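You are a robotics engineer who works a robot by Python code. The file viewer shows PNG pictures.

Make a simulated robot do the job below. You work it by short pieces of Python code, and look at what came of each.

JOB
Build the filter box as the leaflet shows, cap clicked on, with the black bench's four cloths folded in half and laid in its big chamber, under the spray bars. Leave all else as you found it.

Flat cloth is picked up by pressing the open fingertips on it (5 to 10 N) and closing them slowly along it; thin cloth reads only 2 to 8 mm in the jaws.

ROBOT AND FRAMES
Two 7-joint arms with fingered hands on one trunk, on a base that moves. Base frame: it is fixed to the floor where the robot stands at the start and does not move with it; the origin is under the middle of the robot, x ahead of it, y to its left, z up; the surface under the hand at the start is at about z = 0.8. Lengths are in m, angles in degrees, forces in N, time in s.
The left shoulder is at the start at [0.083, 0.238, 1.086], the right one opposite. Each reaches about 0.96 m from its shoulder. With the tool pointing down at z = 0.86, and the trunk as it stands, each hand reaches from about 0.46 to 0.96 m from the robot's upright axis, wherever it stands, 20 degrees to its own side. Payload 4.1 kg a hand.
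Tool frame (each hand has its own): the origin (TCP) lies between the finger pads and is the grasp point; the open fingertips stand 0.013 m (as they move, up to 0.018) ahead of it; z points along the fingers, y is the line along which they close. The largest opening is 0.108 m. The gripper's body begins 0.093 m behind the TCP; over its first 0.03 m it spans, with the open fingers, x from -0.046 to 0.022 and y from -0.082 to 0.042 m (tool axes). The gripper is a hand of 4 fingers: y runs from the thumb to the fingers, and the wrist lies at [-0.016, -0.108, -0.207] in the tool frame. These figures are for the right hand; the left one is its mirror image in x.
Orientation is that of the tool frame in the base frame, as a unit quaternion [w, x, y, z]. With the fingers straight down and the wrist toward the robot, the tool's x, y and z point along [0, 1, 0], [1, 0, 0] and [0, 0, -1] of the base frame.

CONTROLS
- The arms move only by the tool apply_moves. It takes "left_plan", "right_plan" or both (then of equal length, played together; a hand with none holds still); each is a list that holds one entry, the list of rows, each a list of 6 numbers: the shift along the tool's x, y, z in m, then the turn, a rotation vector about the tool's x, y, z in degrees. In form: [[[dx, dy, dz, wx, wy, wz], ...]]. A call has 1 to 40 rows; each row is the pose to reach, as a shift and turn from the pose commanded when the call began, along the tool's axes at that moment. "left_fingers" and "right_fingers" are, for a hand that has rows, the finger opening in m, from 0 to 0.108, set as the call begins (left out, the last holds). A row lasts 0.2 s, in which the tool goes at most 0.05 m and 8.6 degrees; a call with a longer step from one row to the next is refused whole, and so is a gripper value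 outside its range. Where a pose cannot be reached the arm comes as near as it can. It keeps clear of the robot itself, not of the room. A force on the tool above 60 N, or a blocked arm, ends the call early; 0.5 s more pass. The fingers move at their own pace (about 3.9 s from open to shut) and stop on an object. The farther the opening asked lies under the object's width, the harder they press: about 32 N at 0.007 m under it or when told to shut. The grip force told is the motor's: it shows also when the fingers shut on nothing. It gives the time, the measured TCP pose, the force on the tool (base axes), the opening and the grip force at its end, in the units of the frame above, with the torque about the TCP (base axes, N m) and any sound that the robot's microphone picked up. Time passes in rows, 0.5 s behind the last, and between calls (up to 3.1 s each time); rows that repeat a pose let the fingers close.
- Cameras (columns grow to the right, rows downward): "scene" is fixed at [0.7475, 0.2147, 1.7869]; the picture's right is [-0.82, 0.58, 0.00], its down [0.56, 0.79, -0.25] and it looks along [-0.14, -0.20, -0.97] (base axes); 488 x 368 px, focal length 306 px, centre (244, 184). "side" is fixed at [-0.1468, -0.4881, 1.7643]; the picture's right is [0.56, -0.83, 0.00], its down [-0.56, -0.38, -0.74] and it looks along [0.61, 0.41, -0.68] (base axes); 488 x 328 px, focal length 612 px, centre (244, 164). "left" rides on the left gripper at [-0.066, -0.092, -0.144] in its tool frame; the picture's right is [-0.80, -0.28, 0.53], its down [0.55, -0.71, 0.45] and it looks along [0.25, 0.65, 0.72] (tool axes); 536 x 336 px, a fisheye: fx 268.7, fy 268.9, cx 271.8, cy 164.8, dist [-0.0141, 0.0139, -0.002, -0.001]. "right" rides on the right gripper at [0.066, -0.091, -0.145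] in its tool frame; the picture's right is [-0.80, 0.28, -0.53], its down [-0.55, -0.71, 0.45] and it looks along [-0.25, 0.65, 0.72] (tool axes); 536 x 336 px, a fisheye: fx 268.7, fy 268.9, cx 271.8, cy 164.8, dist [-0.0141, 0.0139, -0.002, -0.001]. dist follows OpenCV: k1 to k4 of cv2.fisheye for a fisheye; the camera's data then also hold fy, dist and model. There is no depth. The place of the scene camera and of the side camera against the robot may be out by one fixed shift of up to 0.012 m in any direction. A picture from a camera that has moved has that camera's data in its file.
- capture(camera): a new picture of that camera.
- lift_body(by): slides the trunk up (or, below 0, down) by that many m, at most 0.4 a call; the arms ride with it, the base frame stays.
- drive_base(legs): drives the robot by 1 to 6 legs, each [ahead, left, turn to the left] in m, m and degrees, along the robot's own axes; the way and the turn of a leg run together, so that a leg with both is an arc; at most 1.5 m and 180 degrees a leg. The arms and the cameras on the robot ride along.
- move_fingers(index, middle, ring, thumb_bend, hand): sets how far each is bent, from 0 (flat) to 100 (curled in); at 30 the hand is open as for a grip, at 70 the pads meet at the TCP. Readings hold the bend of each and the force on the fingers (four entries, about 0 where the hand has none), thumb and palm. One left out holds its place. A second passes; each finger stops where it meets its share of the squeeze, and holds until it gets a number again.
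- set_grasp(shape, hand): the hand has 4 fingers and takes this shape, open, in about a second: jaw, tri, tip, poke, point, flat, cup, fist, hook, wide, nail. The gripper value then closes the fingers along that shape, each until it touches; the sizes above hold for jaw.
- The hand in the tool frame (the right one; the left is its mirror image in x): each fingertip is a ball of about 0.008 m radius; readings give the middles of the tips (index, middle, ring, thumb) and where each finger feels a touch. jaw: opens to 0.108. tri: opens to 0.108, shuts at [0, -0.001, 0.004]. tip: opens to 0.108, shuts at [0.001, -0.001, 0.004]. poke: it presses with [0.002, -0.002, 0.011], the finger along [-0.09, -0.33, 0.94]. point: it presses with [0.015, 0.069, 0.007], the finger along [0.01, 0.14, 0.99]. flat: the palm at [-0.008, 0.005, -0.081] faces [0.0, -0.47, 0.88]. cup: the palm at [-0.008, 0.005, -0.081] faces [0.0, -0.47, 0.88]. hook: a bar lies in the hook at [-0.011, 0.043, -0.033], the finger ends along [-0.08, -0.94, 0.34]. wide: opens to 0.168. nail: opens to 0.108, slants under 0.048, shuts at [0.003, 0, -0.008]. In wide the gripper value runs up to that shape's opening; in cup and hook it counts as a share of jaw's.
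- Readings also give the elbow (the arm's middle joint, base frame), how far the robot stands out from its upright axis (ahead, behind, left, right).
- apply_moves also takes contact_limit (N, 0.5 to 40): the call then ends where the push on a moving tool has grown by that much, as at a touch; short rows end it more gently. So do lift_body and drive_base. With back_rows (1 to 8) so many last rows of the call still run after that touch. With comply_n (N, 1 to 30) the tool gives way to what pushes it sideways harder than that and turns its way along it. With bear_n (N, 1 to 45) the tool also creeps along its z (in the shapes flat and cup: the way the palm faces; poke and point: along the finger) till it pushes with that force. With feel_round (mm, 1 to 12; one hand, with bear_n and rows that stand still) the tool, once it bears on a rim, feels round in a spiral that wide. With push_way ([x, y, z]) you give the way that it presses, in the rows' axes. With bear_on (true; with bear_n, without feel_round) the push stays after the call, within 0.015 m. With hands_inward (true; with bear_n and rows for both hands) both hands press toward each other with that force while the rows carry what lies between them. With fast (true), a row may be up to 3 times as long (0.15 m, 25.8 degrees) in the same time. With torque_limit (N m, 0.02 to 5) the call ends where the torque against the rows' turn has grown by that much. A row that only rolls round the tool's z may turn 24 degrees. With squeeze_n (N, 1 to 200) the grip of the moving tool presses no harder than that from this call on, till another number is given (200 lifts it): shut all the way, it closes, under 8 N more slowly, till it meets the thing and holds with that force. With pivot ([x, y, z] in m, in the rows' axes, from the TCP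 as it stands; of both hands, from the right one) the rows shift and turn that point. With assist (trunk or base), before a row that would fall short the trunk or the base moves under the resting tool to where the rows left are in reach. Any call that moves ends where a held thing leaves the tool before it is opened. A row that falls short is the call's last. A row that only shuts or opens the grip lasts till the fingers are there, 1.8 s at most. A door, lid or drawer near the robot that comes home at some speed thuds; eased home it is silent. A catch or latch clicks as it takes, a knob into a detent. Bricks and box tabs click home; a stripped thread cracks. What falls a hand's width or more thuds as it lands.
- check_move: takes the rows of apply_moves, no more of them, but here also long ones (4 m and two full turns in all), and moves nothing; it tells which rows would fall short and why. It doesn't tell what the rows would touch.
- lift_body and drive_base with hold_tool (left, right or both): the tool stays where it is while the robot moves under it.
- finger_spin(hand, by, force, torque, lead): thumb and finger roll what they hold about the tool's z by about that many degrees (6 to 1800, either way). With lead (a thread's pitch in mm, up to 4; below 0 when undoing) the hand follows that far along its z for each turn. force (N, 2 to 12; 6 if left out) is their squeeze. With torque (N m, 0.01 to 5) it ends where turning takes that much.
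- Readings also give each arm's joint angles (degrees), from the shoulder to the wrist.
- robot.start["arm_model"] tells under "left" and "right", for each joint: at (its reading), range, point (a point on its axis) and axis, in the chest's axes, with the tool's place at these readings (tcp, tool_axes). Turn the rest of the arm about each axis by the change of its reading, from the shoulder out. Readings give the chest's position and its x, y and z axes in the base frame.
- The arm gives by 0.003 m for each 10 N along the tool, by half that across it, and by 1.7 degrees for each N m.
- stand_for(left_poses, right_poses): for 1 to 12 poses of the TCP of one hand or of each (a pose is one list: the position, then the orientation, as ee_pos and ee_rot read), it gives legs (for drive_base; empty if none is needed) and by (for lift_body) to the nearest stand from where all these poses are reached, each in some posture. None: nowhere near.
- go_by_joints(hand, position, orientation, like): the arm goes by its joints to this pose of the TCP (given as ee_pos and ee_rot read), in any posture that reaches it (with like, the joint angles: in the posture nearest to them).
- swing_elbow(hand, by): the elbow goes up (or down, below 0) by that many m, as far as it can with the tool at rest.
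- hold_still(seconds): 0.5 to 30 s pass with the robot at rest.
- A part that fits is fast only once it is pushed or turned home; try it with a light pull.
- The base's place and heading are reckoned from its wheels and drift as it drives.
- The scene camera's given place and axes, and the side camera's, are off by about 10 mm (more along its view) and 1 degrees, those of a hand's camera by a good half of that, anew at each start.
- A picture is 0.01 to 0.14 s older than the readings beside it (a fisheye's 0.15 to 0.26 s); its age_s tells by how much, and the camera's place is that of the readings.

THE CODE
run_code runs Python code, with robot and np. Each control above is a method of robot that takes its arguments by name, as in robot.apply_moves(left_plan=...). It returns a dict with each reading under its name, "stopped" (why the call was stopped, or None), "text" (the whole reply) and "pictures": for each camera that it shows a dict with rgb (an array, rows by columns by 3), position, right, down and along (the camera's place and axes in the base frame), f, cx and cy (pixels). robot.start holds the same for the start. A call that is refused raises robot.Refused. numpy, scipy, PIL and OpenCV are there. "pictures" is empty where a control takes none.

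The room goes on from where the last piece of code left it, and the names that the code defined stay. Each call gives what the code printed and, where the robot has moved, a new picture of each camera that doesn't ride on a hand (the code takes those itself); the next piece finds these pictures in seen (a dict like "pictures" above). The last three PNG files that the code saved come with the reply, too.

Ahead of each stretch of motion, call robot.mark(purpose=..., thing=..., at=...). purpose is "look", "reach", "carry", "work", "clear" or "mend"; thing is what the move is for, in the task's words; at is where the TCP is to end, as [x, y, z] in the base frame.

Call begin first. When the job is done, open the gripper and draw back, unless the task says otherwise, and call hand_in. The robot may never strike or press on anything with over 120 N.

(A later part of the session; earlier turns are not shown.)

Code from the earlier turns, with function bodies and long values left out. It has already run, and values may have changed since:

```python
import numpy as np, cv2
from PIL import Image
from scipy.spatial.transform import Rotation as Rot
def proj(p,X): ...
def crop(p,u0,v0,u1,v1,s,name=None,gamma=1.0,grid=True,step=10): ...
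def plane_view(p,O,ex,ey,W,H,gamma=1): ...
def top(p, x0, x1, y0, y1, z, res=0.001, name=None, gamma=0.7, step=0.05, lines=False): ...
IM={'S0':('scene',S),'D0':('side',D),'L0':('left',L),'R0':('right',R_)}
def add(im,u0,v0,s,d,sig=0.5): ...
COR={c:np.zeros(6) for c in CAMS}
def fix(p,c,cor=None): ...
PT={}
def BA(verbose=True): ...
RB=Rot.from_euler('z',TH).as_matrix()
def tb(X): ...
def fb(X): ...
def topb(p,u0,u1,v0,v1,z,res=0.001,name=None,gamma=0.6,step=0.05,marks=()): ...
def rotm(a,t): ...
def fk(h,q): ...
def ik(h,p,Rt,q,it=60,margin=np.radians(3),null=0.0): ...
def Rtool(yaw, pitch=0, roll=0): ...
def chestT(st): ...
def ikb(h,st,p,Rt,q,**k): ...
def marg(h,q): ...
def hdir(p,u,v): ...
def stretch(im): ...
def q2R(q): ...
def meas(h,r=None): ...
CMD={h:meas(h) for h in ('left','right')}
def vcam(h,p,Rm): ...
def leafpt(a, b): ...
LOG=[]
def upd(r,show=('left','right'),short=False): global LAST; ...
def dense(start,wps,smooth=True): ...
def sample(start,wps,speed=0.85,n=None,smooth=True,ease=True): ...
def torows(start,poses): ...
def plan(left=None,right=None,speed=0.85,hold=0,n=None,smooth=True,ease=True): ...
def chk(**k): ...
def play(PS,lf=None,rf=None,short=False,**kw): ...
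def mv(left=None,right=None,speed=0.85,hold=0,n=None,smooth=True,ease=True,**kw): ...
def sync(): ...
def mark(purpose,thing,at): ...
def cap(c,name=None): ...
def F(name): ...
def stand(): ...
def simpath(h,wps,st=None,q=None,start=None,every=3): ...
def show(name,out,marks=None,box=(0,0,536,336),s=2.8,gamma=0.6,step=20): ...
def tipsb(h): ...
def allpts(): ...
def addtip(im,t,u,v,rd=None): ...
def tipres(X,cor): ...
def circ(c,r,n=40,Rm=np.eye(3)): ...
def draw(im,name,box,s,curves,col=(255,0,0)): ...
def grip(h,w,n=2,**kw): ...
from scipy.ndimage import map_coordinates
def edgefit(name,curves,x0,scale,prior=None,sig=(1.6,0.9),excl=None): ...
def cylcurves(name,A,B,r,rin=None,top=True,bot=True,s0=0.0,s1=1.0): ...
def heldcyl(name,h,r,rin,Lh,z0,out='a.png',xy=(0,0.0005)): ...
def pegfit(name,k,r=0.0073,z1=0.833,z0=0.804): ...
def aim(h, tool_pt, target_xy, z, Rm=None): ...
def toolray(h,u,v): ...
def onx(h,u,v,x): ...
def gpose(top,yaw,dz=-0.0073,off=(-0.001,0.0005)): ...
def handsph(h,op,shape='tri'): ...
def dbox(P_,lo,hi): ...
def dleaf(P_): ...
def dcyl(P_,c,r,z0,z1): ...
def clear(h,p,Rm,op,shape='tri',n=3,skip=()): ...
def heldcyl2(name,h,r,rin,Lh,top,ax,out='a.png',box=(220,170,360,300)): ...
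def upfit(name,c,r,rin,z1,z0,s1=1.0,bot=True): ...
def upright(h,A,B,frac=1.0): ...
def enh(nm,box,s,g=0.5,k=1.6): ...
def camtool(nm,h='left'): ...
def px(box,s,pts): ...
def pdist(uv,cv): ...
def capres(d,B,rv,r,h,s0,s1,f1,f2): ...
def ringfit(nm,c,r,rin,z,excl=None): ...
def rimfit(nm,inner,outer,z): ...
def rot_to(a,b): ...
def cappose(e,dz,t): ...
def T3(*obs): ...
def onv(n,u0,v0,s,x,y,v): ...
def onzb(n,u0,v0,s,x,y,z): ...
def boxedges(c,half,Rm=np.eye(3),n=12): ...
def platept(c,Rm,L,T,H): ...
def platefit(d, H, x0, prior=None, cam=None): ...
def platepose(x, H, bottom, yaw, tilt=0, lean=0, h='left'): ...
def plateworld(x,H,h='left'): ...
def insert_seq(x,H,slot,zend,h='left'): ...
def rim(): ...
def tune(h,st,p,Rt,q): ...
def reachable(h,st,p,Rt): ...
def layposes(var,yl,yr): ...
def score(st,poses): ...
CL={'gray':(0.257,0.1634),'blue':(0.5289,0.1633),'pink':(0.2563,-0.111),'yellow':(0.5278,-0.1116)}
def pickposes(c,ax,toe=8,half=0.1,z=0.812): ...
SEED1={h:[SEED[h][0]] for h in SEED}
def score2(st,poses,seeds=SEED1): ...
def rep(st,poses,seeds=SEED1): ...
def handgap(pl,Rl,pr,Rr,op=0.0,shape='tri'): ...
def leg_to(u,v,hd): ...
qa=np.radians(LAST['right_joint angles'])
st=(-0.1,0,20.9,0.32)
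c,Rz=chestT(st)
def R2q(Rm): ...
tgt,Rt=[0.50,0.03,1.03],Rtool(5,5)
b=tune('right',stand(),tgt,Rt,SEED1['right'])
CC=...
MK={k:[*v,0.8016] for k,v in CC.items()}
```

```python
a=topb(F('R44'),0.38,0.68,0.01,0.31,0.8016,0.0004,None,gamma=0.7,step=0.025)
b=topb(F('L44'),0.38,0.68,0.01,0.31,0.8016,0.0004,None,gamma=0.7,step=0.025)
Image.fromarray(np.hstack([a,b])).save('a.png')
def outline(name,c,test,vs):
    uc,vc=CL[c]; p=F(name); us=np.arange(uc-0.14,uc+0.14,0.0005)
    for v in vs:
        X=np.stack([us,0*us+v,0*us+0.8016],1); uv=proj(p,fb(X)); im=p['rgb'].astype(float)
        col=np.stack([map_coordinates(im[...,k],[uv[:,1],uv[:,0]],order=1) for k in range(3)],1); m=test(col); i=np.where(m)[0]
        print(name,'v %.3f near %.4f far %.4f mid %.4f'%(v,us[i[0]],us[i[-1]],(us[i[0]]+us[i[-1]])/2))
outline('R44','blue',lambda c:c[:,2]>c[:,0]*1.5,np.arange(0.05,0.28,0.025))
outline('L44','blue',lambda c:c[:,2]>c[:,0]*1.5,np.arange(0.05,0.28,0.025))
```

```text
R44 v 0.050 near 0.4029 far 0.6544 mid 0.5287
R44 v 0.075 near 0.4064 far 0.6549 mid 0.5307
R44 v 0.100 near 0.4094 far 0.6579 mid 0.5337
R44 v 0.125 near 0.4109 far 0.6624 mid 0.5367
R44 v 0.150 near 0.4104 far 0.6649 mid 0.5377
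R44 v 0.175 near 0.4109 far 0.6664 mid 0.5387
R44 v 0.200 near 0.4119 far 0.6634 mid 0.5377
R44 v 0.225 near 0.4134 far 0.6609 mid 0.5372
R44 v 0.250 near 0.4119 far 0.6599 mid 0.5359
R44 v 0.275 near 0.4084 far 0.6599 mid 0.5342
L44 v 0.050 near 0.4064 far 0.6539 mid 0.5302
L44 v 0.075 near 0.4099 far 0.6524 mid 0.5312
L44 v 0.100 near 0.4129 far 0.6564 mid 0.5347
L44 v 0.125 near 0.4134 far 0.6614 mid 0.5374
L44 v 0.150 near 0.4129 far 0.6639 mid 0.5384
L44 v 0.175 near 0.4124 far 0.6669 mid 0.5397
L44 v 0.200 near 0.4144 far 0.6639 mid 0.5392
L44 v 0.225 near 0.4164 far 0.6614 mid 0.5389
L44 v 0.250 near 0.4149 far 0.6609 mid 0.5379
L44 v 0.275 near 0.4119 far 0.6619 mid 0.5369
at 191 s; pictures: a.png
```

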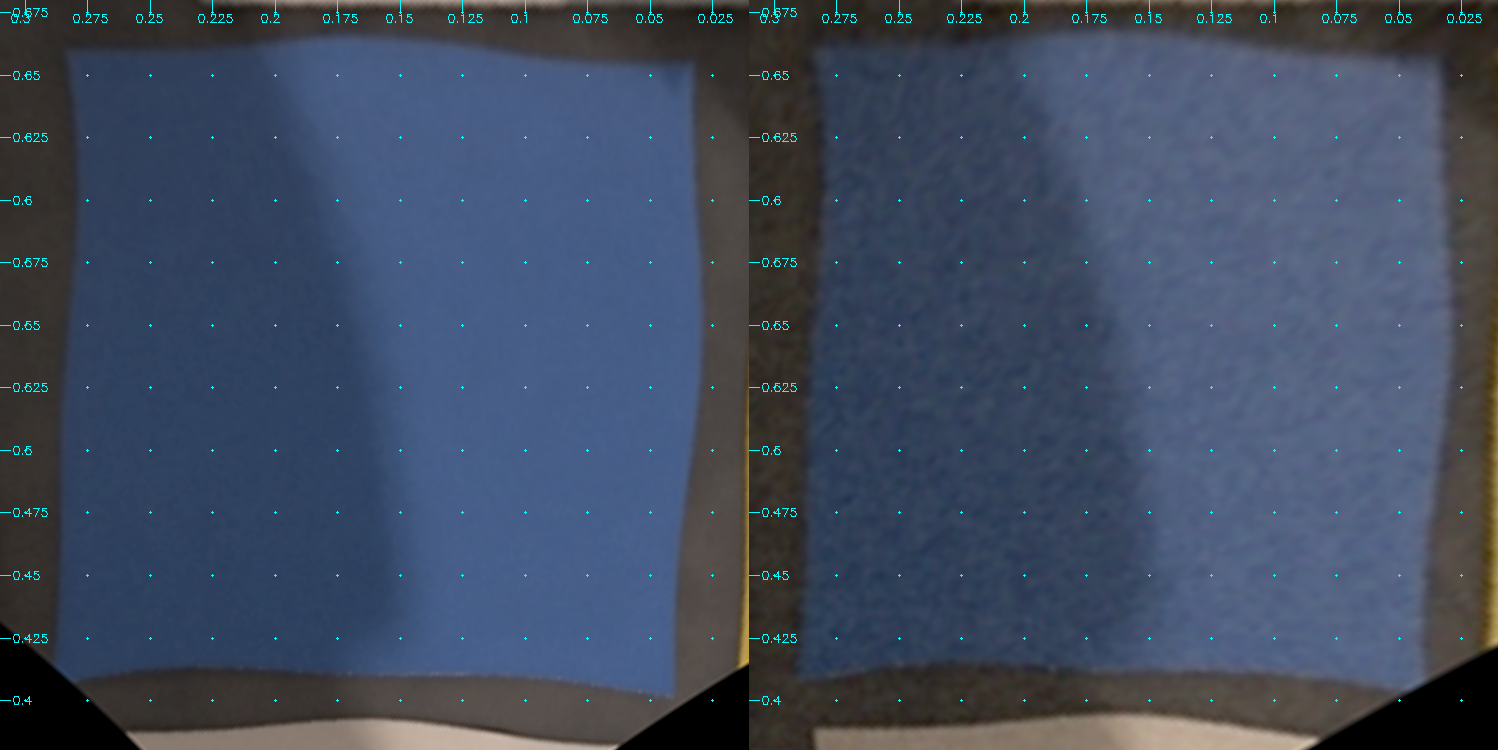

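```python
PL=np.array([0.536,0.2535,0.818]); PR=np.array([0.530,0.0585,0.818]); RL=Rtool(-9,0.5); RR=Rtool(6,0.5)
wl=[([0.47,0.34,1.0],Rtool(-8,0)),(PL+[0,0,0.06],RL),(PL,RL)]
wr=[(PR+[-0.005,-0.008,0.12],RR),(PR+[0,0,0.05],RR),(PR,RR)]
print(handgap(PL,RL,PR,RR))
r=chk(left=wl,right=wr,speed=0.8)
```

```text
(np.float64(0.0406), 'cam', 'cam')
14 rows: every row is in reach
left fingertips at the last pose, as now bent (base frame): [[0.603, 0.03, 0.813], [0.612, 0.046, 0.814], [0.597, 0.075, 0.878], [0.575, 0.057, 0.815]]
right fingertips at the last pose, as now bent (base frame): [[0.578, -0.14, 0.815], [0.574, -0.159, 0.815], [0.569, -0.176, 0.819], [0.456, -0.125, 0.816]]
at 191 s; pictures: scene, side
```

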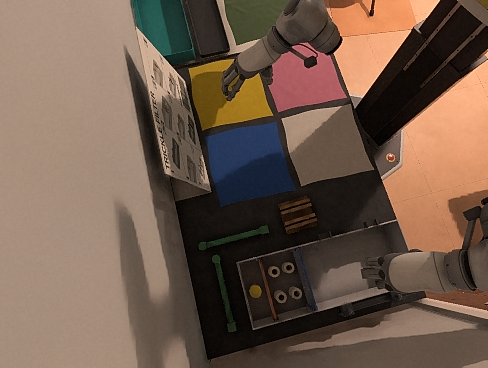

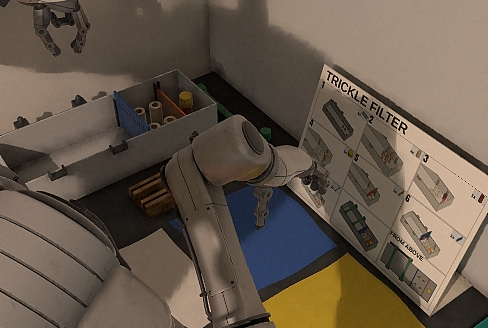

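```python
mark('reach','blue cloth',PL)
r=upd(robot.set_grasp(shape='tri',hand='right'),('right',),short=True)
r=mv(left=wl,right=wr,speed=0.8,lf=0.046,rf=0.046)
def still(n,hands=('left','right'),**kw): return play({h:[CMD[h]]*n for h in hands},**kw)
if not r['stopped']:
    mark('work','blue cloth',PL-[0,0,0.005])
    r=still(5,bear_n=7)
cap('left','L45'); cap('right','R45')
a=show('L45',None,s=1.5); b=show('R45',None,s=1.5); Image.fromarray(np.hstack([a,b])).save('a.png')
```

```text
t 191.4 stopped: None
  right p [0.5    0.0308 1.03  ] yaw 4.9 z [ 0.086  0.009 -0.996] F [0.9 0.4 0.4] T [0.01 0.08 0.07] open 0.1053 grip 0.0 [0.0, 0.0, 0.0, 0.1, 0.0, 0.1]
t 195.5 stopped: None
  TEXT: left joints allow a turn about the tool's z of: [50.0, -40.0] | right joints allow a turn about the tool's z of: [50.0, -80.0]
  left p [0.5364 0.2531 0.8187] yaw -9.1 z [ 0.008  0.001 -1.   ] F [ 1.7  0.5 -0.6] T [-0.13  0.05 -0.16] open 0.0422 grip 0.1 [0.0, 0.0, 0.0, 0.0, 0.0, 0.0]
    q [35.5, 11.7, -53.0, 64.0, 19.5, -43.0, 26.9] elbow [0.104 0.361 1.103] tips [[-0.009, 0.0299, 0.0048], [0.0097, 0.0305, 0.0049], [0.0268, -0.008, -0.0604], [0.003, -0.0312, 0.0035]] chest z 1.4014
  right p [0.5301 0.0577 0.8185] yaw 6.2 z [ 0.008 -0.002 -1.   ] F [-0.9 -0.1 -1.3] T [ 0.12 -0.19  0.1 ] open 0.0464 grip 0.1 [0.0, 0.0, 0.1, 0.1, 0.0, 0.0]
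    q [16.6, 17.7, -42.7, 83.9, -10.0, -65.8, 66.1] elbow [ 0.211 -0.234  1.053] tips [[0.0096, 0.0314, 0.0033], [-0.0098, 0.0301, 0.0041], [-0.0269, -0.0072, -0.0599], [-0.0033, -0.0314, 0.0028]] chest z 1.4014
t 196.9 stopped: None
  TEXT: left joints allow a turn about the tool's z of: [50.0, -40.0] | right joints allow a turn about the tool's z of: [50.0, -70.0]
  left p [0.5373 0.2533 0.8127] yaw -9.1 z [ 0.011  0.001 -1.   ] F [0.7 1.2 6.9] T [-0.13 -0.27 -0.07] open 0.0464 grip 0.0 [0.1, 0.0, 0.0, 0.0, 0.0, 0.0]
    q [35.7, 11.0, -53.1, 61.8, 19.5, -41.4, 26.5] elbow [0.107 0.357 1.104] tips [[-0.0102, 0.0293, 0.0041], [0.0093, 0.03, 0.0036], [0.0268, -0.008, -0.0604], [0.0024, -0.0323, 0.0019]] chest z 1.4015
  right p [0.5304 0.058  0.8142] yaw 6.3 z [ 0.001 -0.006 -1.   ] F [-0.5 -2.4 11. ] T [-0.03  0.32  0.08] open 0.0452 grip 0.0 [0.0, 0.0, 0.1, 0.1, 0.1, 0.0]
    q [17.0, 17.3, -42.7, 82.5, -9.7, -65.1, 66.0] elbow [ 0.212 -0.231  1.053] tips [[0.0096, 0.0314, 0.0033], [-0.0104, 0.0313, 0.0042], [-0.0269, -0.0072, -0.0599], [-0.0033, -0.0314, 0.0028]] chest z 1.4015
at 197 s; pictures: scene, side, a.png
```

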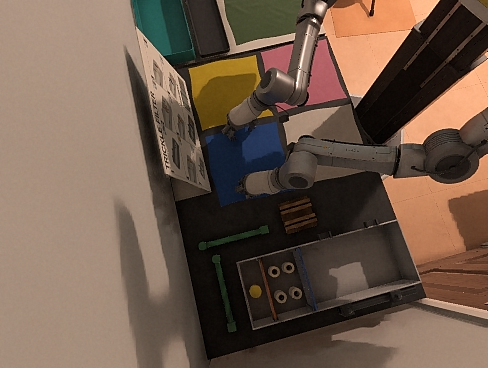

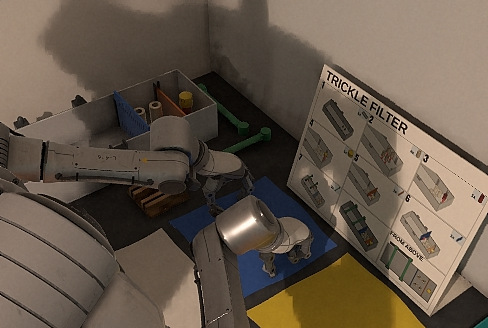

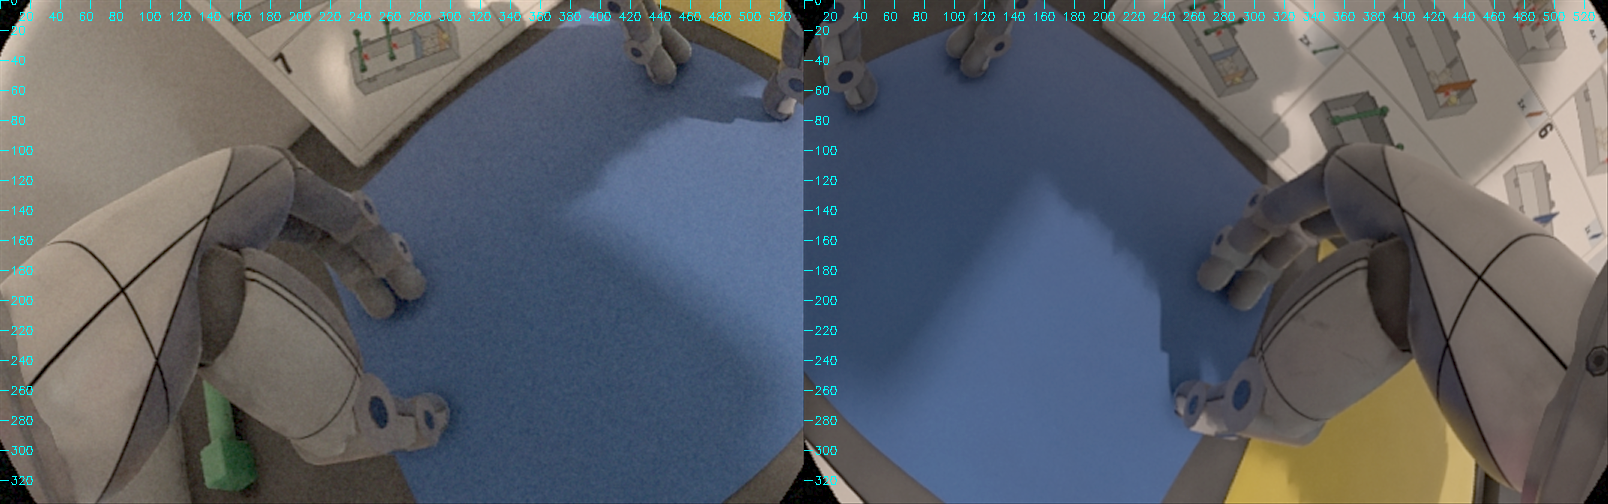

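```python
r=still(8,bear_n=7,lf=0.0,rf=0.0)
cap('left','L46'); cap('right','R46')
a=show('L46',None,s=1.5); b=show('R46',None,s=1.5); Image.fromarray(np.hstack([a,b])).save('a.png')
```

```text
t 201.7 stopped: stopped in row 3 (left hand): the held thing left the tool; the commanded pose is now the measured one
  TEXT: left joints allow a turn about the tool's z of: [50.0, -40.0] | right joints allow a turn about the tool's z of: [50.0, -80.0] | stopped in row 3 (left hand): the held thing left the tool; the commanded pose is now the measured one
  left p [0.5383 0.2557 0.8142] yaw -9.0 z [ 0.014 -0.001 -1.   ] F [0.7 0.9 0.3] T [ 0.   -0.06 -0.04] open 0.0 grip 32.3 [0.0, 0.1, 0.1, 0.1, 0.1, 0.0]
    q [35.6, 11.3, -52.8, 62.5, 19.5, -41.6, 26.5] elbow [0.106 0.36  1.103] tips [[-0.0132, 0.0092, 0.0067], [0.011, -0.0159, -0.0065], [0.0271, -0.007, -0.069], [-0.0034, 0.007, 0.0013]] chest z 1.4012
  right p [0.5306 0.0576 0.8132] yaw 6.2 z [ 0.005 -0.003 -1.   ] F [-1.8 -0.3  3.2] T [ 0.14 -0.    0.  ] open 0.0 grip 31.6 [0.0, 0.1, 0.0, 0.0, 0.1, 0.1]
    q [16.6, 17.3, -42.5, 82.7, -10.2, -64.9, 66.2] elbow [ 0.211 -0.233  1.052] tips [[0.0102, 0.0003, 0.004], [-0.0123, -0.0161, -0.0046], [-0.0277, -0.0043, -0.0712], [0.0023, -0.0035, -0.0009]] chest z 1.4012
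at 203 s; pictures: scene, side, a.png
```

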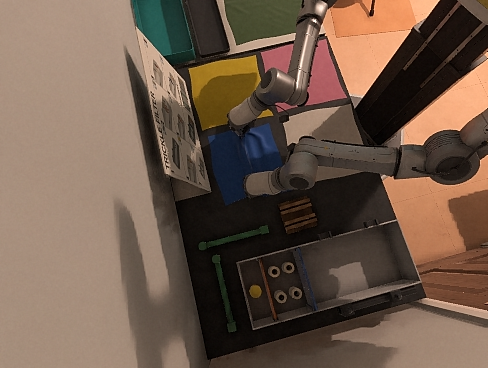

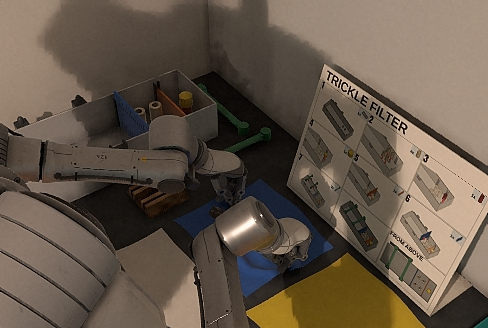

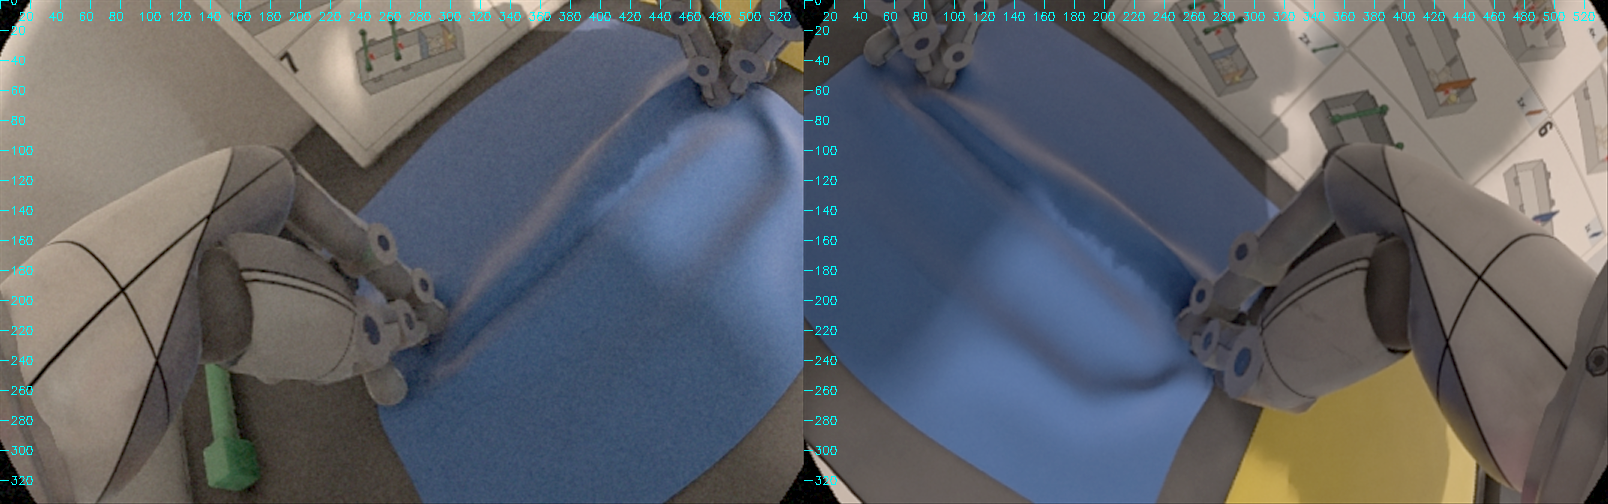

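```python
a=show('L46',None,box=(220,170,340,290),s=6,gamma=0.5); b=show('R46',None,box=(210,160,330,280),s=6,gamma=0.5); Image.fromarray(np.hstack([a,b])).save('a.png')
a=show('L46',None,box=(416,0,536,120),s=6,gamma=0.5); b=show('R46',None,box=(20,0,140,120),s=6,gamma=0.5); Image.fromarray(np.hstack([a,b])).save('b.png')
IM['S46']=('scene',seen['scene'])
a=topb(F('R46'),0.38,0.68,0.01,0.31,0.8016,0.0004,None,gamma=0.7,step=0.025)
b=topb(F('S46'),0.38,0.68,0.01,0.31,0.8016,0.0004,None,gamma=0.6,step=0.025)
Image.fromarray(np.hstack([a,b])).save('c.png')
print(LOG[-1])
```

```text
time_s: 201.7
left_ee_pos: [0.5939, 0.0489, 0.8142]
left_ee_rot: [0.006, 0.865, 0.502, 0.004]
left_ft_force: [1.0, 0.6, 0.3]
left_mean force: [2.75, 2.53, 7.6]
left_ft_torque: [-0.02, -0.06, -0.04]
left_opening: 0.0
left_finger_force: 32.3
left_shape: tri
left_bend: [65.0, 77.0, 100.0, 70.0]
left_finger forces: [0.0, 0.1, 0.1, 0.1, 0.1, 0.0]
left_fingertips: [[-0.0132, 0.0092, 0.0067], [0.011, -0.0159, -0.0065], [0.0271, -0.007, -0.069], [-0.0034, 0.007, 0.0013]]
left_joint angles: [35.6, 11.3, -52.8, 62.5, 19.5, -41.6, 26.5]
left_elbow: [0.226, 0.299, 1.103]
right_ee_pos: [0.5167, -0.1337, 0.8132]
right_ee_rot: [0.003, 0.791, 0.612, 0.0]
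right_ft_force: [-1.8, 0.4, 3.2]
right_mean force: [-1.7, -2.62, 6.96]
right_ft_torque: [0.13, -0.05, 0.0]
right_opening: 0.0
right_finger_force: 31.6
right_shape: tri
right_bend: [71.0, 77.0, 100.0, 68.0]
right_finger forces: [0.0, 0.1, 0.0, 0.0, 0.1, 0.1]
right_fingertips: [[0.0102, 0.0003, 0.004], [-0.0123, -0.0161, -0.0046], [-0.0277, -0.0043, -0.0712], [0.0023, -0.0035, -0.0009]]
right_joint angles: [16.6, 17.3, -42.5, 82.7, -10.2, -64.9, 66.2]
right_elbow: [0.115, -0.292, 1.052]
left joints allow a turn about the tool's z of: [50.0, -40.0]
right joints allow a turn about the tool's z of: [50.0, -80.0]
trunk travel left (down, up): [-0.908, 0.032]
robot x, y, heading: [-0.096, 0.0338, -0.1]
stands out: [0.74, 0.29, 0.35, 0.41]
chest position: [-0.0883, 0.0343, 1.4012]
chest axes: [[1.0, -0.0013, -0.0032], [0.0013, 1.0, 0.0003], [0.0032, -0.0003, 1.0]]
stopped in row 3 (left hand): the held thing left the tool; the commanded pose is now the measured one
at 203 s; pictures: a.png, b.png, c.png
```

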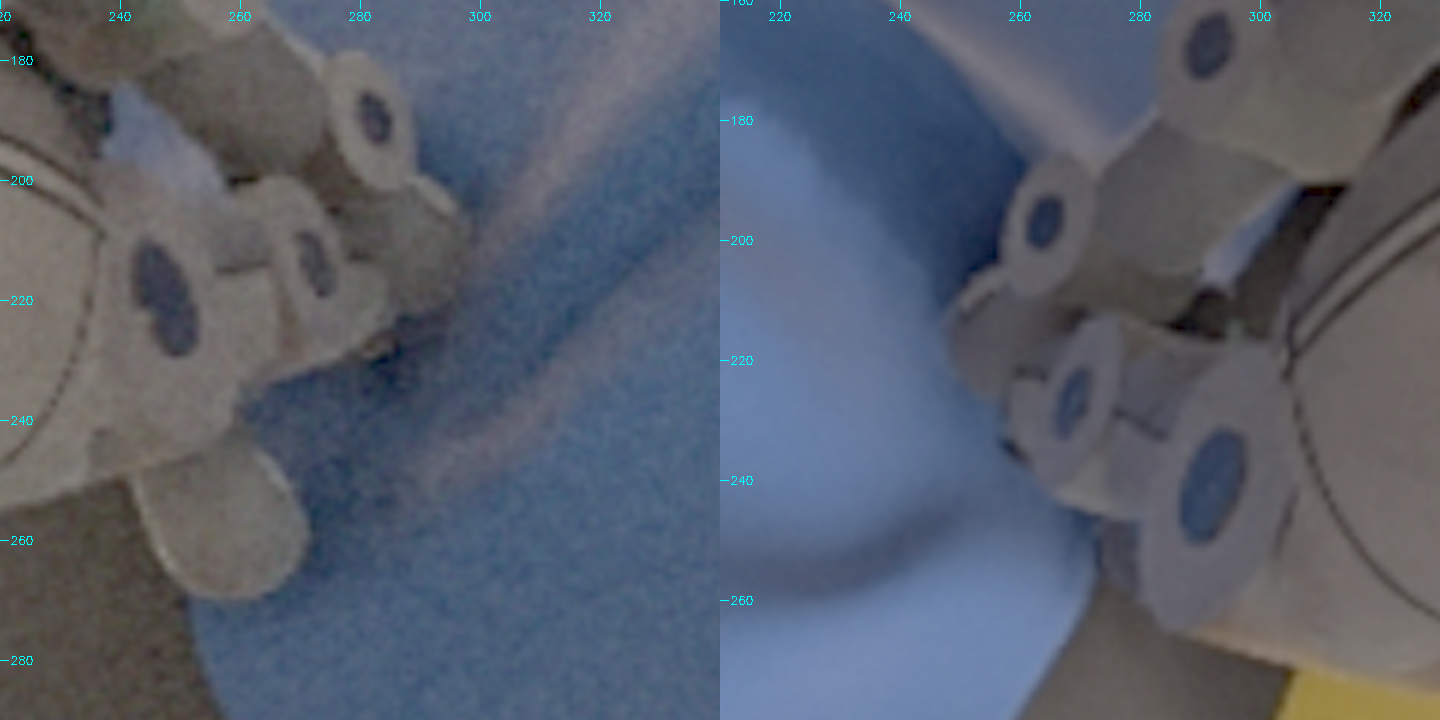

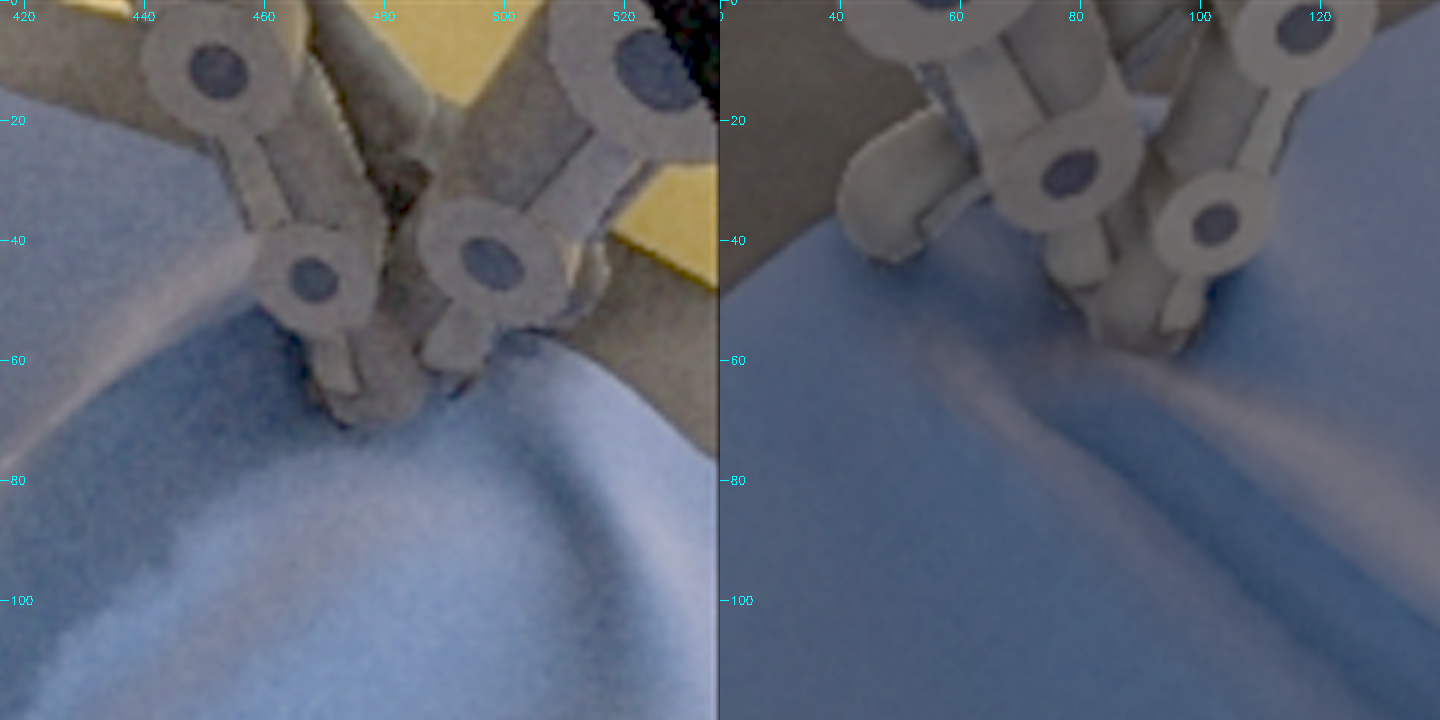

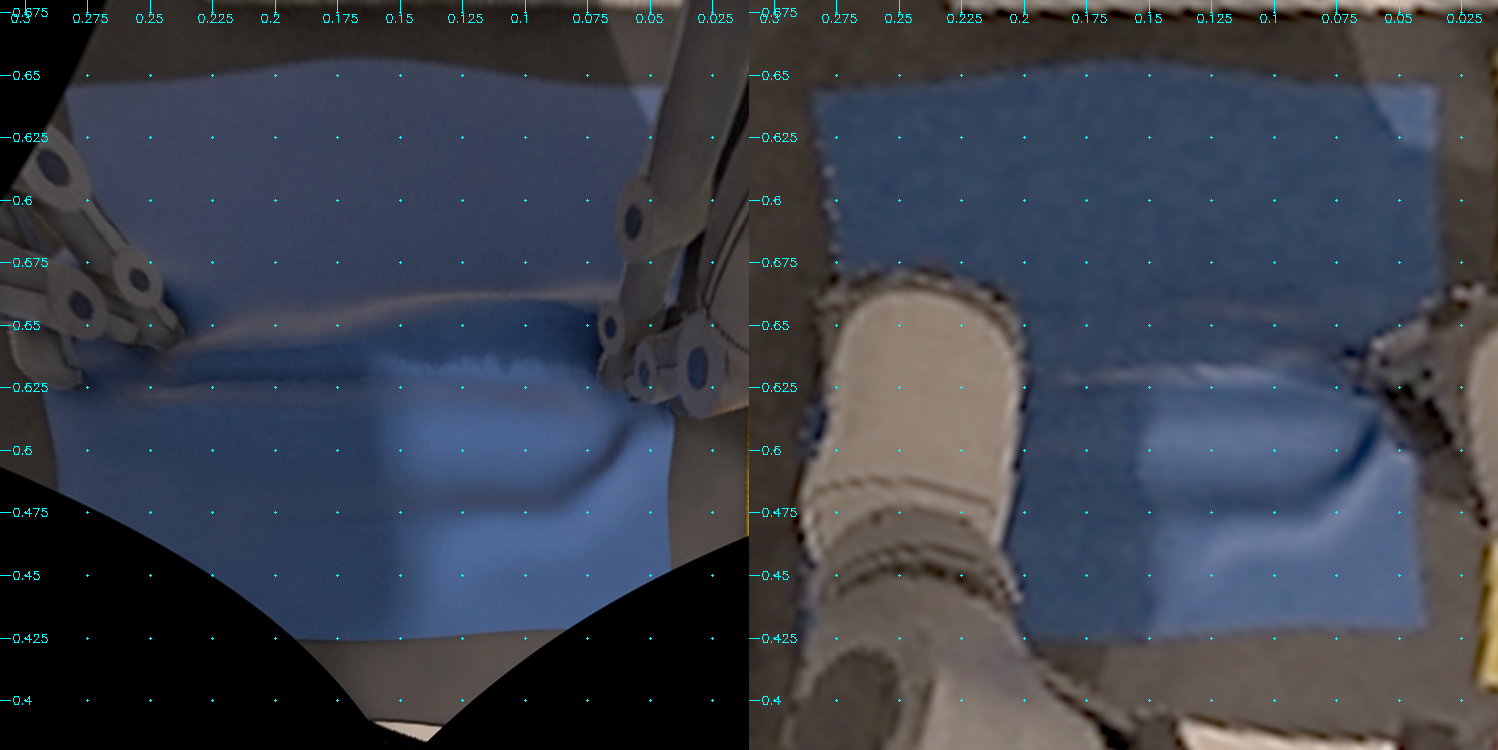

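```python
sync()
mark('carry','blue cloth',PL+[0,0,0.022])
r=mv(left=[(PL+[0.001,0.001,0.022],RL)],right=[(PR+[0,0,0.022],RR)],n=3)
cap('left','L47'); cap('right','R47')
a=show('L47',None,s=1.5); b=show('R47',None,s=1.5); Image.fromarray(np.hstack([a,b])).save('a.png')
```

```text
t 204.8 stopped: None
  TEXT: left joints allow a turn about the tool's z of: [60.0, -40.0] | right joints allow a turn about the tool's z of: [50.0, -230.0]
  left p [0.5366 0.2539 0.8387] yaw -8.9 z [ 0.006  0.001 -1.   ] F [ 0.3  0.  -1.3] T [ 0.03 -0.27  0.13] open 0.0 grip 8.5 [0.0, 0.0, 0.0, 0.0, 0.0, 0.1]
    q [35.5, 12.9, -52.1, 68.2, 19.7, -46.6, 27.1] elbow [0.103 0.369 1.105] tips [[-0.0115, 0.0082, 0.0053], [0.0094, -0.0024, 0.0015], [0.0274, -0.0064, -0.0655], [-0.002, -0.0008, 0.0018]] chest z 1.4014
  right p [0.5299 0.0578 0.8391] yaw 6.2 z [ 0.008 -0.002 -1.   ] F [ 0.5 -0.4 -0.7] T [ 0.26 -0.01  0.04] open 0.0 grip 17.4 [0.0, 0.0, 0.0, 0.0, 0.0, 0.0]
    q [16.5, 17.9, -41.6, 87.6, -9.3, -69.1, 64.3] elbow [ 0.212 -0.236  1.053] tips [[0.0107, 0.0019, 0.0042], [-0.0111, -0.013, -0.0052], [-0.0277, -0.0043, -0.0712], [0.0023, -0.0024, -0.001]] chest z 1.4014
at 205 s; pictures: scene, side, a.png
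```

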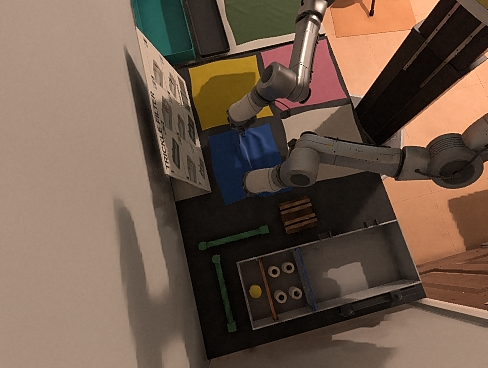

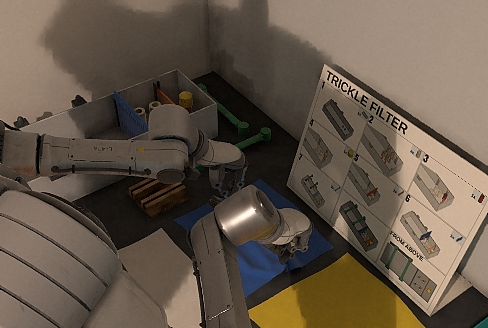

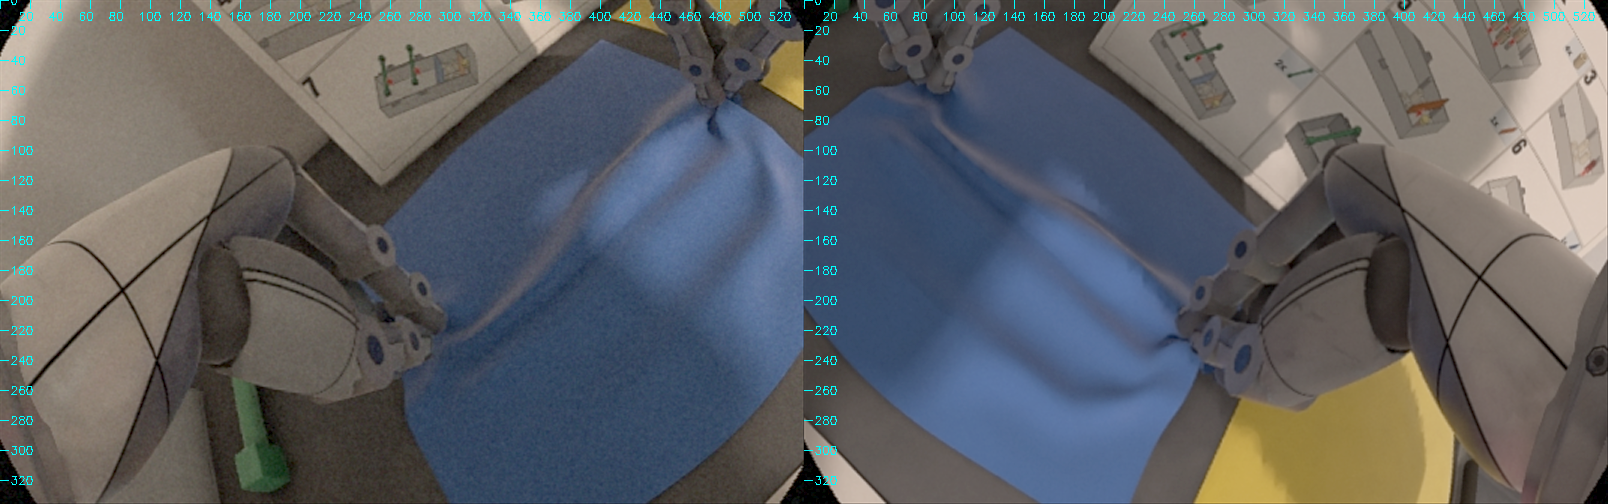

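```python
a=show('L47',None,box=(220,170,340,290),s=6,gamma=0.5); b=show('R47',None,box=(200,160,320,280),s=6,gamma=0.5); Image.fromarray(np.hstack([a,b])).save('a.png')
a=show('L47',None,box=(416,20,536,140),s=6,gamma=0.5); b=show('R47',None,box=(20,10,140,130),s=6,gamma=0.5); Image.fromarray(np.hstack([a,b])).save('b.png')
IM['S47']=('scene',seen['scene']); IM['D47']=('side',seen['side'])
a=topb(F('R47'),0.38,0.68,0.01,0.31,0.8016,0.0004,None,gamma=0.7,step=0.025)
b=topb(F('S47'),0.38,0.68,0.01,0.31,0.8016,0.0004,None,gamma=0.6,step=0.025)
Image.fromarray(np.hstack([a,b])).save('c.png')
```

```text
at 205 s; pictures: a.png, b.png, c.png
```

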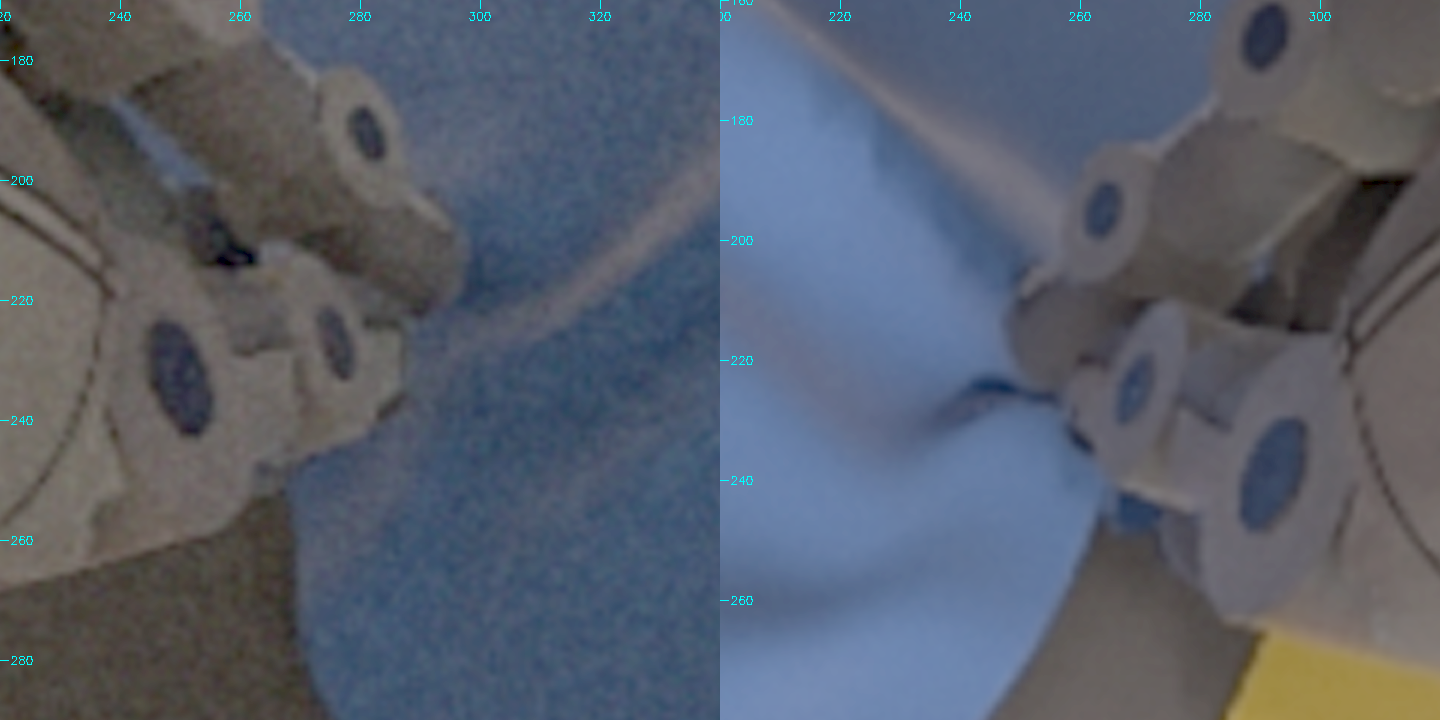

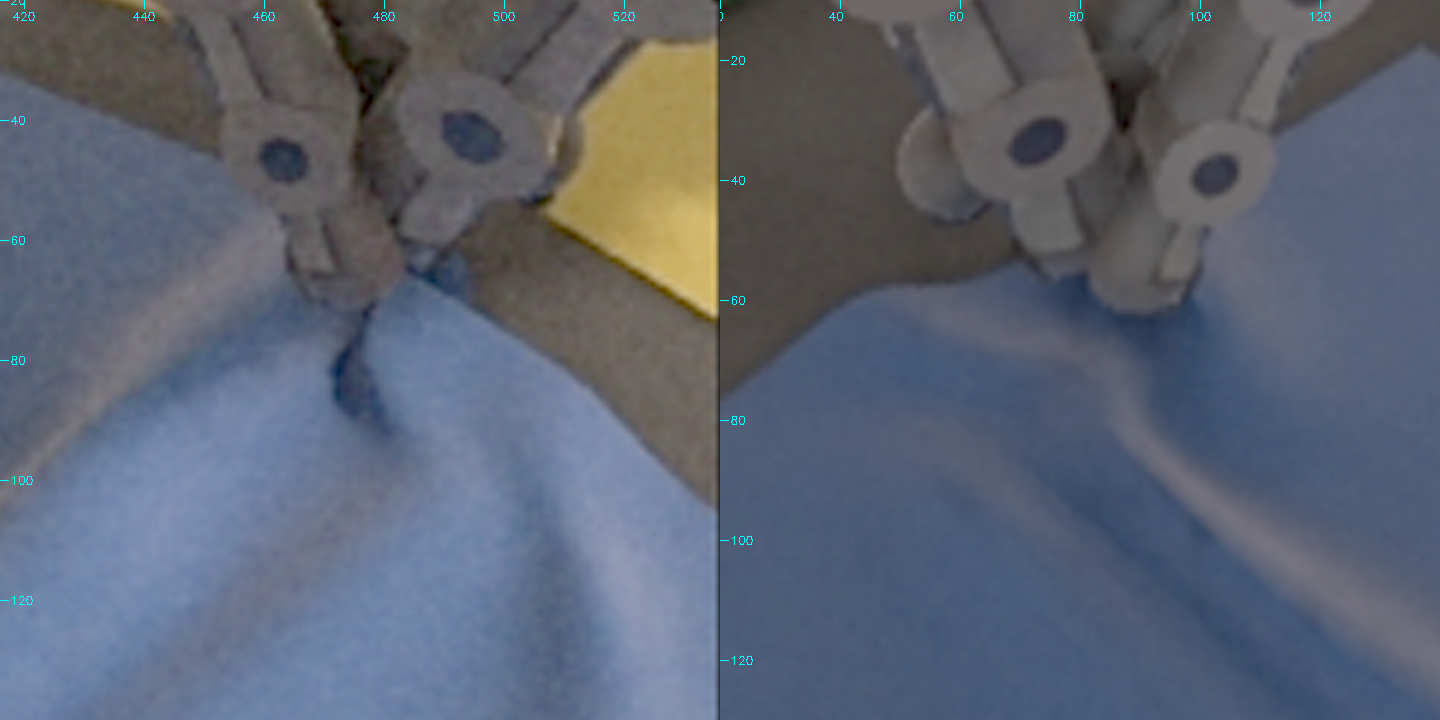

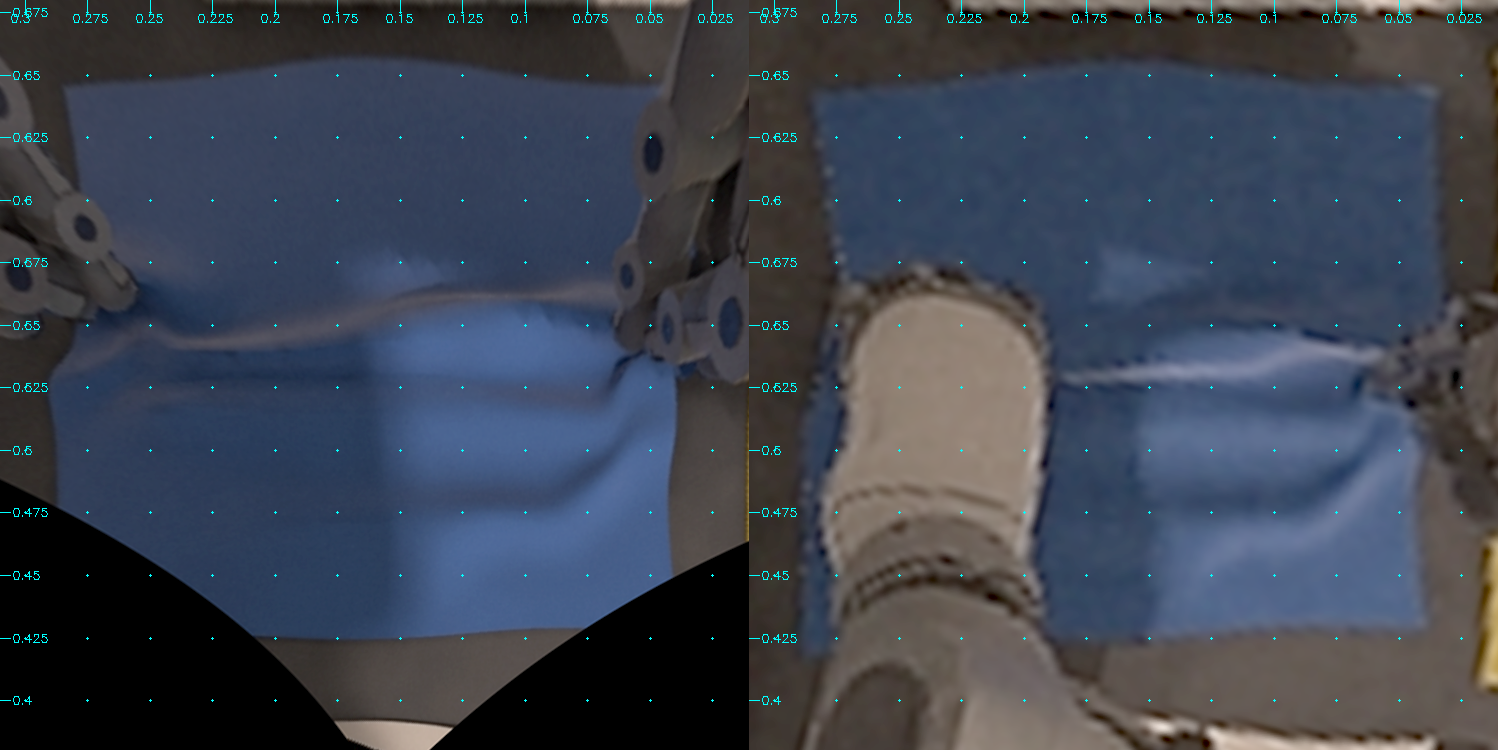

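```python
print(T3(('L47',0,0,1,478,69),('R47',0,0,1,255,226.5)))
print(T3(('L47',0,0,1,474.5,83),('R47',0,0,1,245,224.5)))
print(T3(('L47',0,0,1,480,92),('R47',0,0,1,236,229)))
print(T3(('L47',0,0,1,489,66),('R47',0,0,1,269,246)))
print({k:v.round(4) for k,v in tipsb('right').items()})
for n in ('L46','L47'): print(n,proj(F(n),fb([[0.51,0.04,0.802],[0.51,0.04,0.815],[0.47,0.04,0.802],[0.53,0.055,0.802],[0.53,0.055,0.815],[0.53,0.055,0.827]])).round(1).tolist())
a=show('D47',None,box=(160,160,350,310),s=6,gamma=0.55); Image.fromarray(a).save('a.png')
```

```text
(array([0.5317, 0.0583, 0.8173]), 1.7)
(array([0.5336, 0.0625, 0.8049]), 0.3)
(array([0.5254, 0.0669, 0.8044]), 0.3)
(array([0.5338, 0.035 , 0.802 ]), 1.7)
{'rt0': array([0.5306, 0.0687, 0.8349]), 'rt1': array([0.5181, 0.0454, 0.8442]), 'rt2': array([0.528 , 0.03  , 0.9104]), 'rt3': array([0.5272, 0.0599, 0.8401])}
L46 [[514.7, 61.1], [515.9, 47.8], [558.6, 88.1], [485.0, 59.9], [484.8, 46.7], [484.4, 33.5]]
L47 [[510.2, 84.2], [511.7, 72.8], [549.4, 111.0], [482.6, 82.6], [483.0, 71.3], [483.1, 60.0]]
at 205 s; pictures: a.png
```

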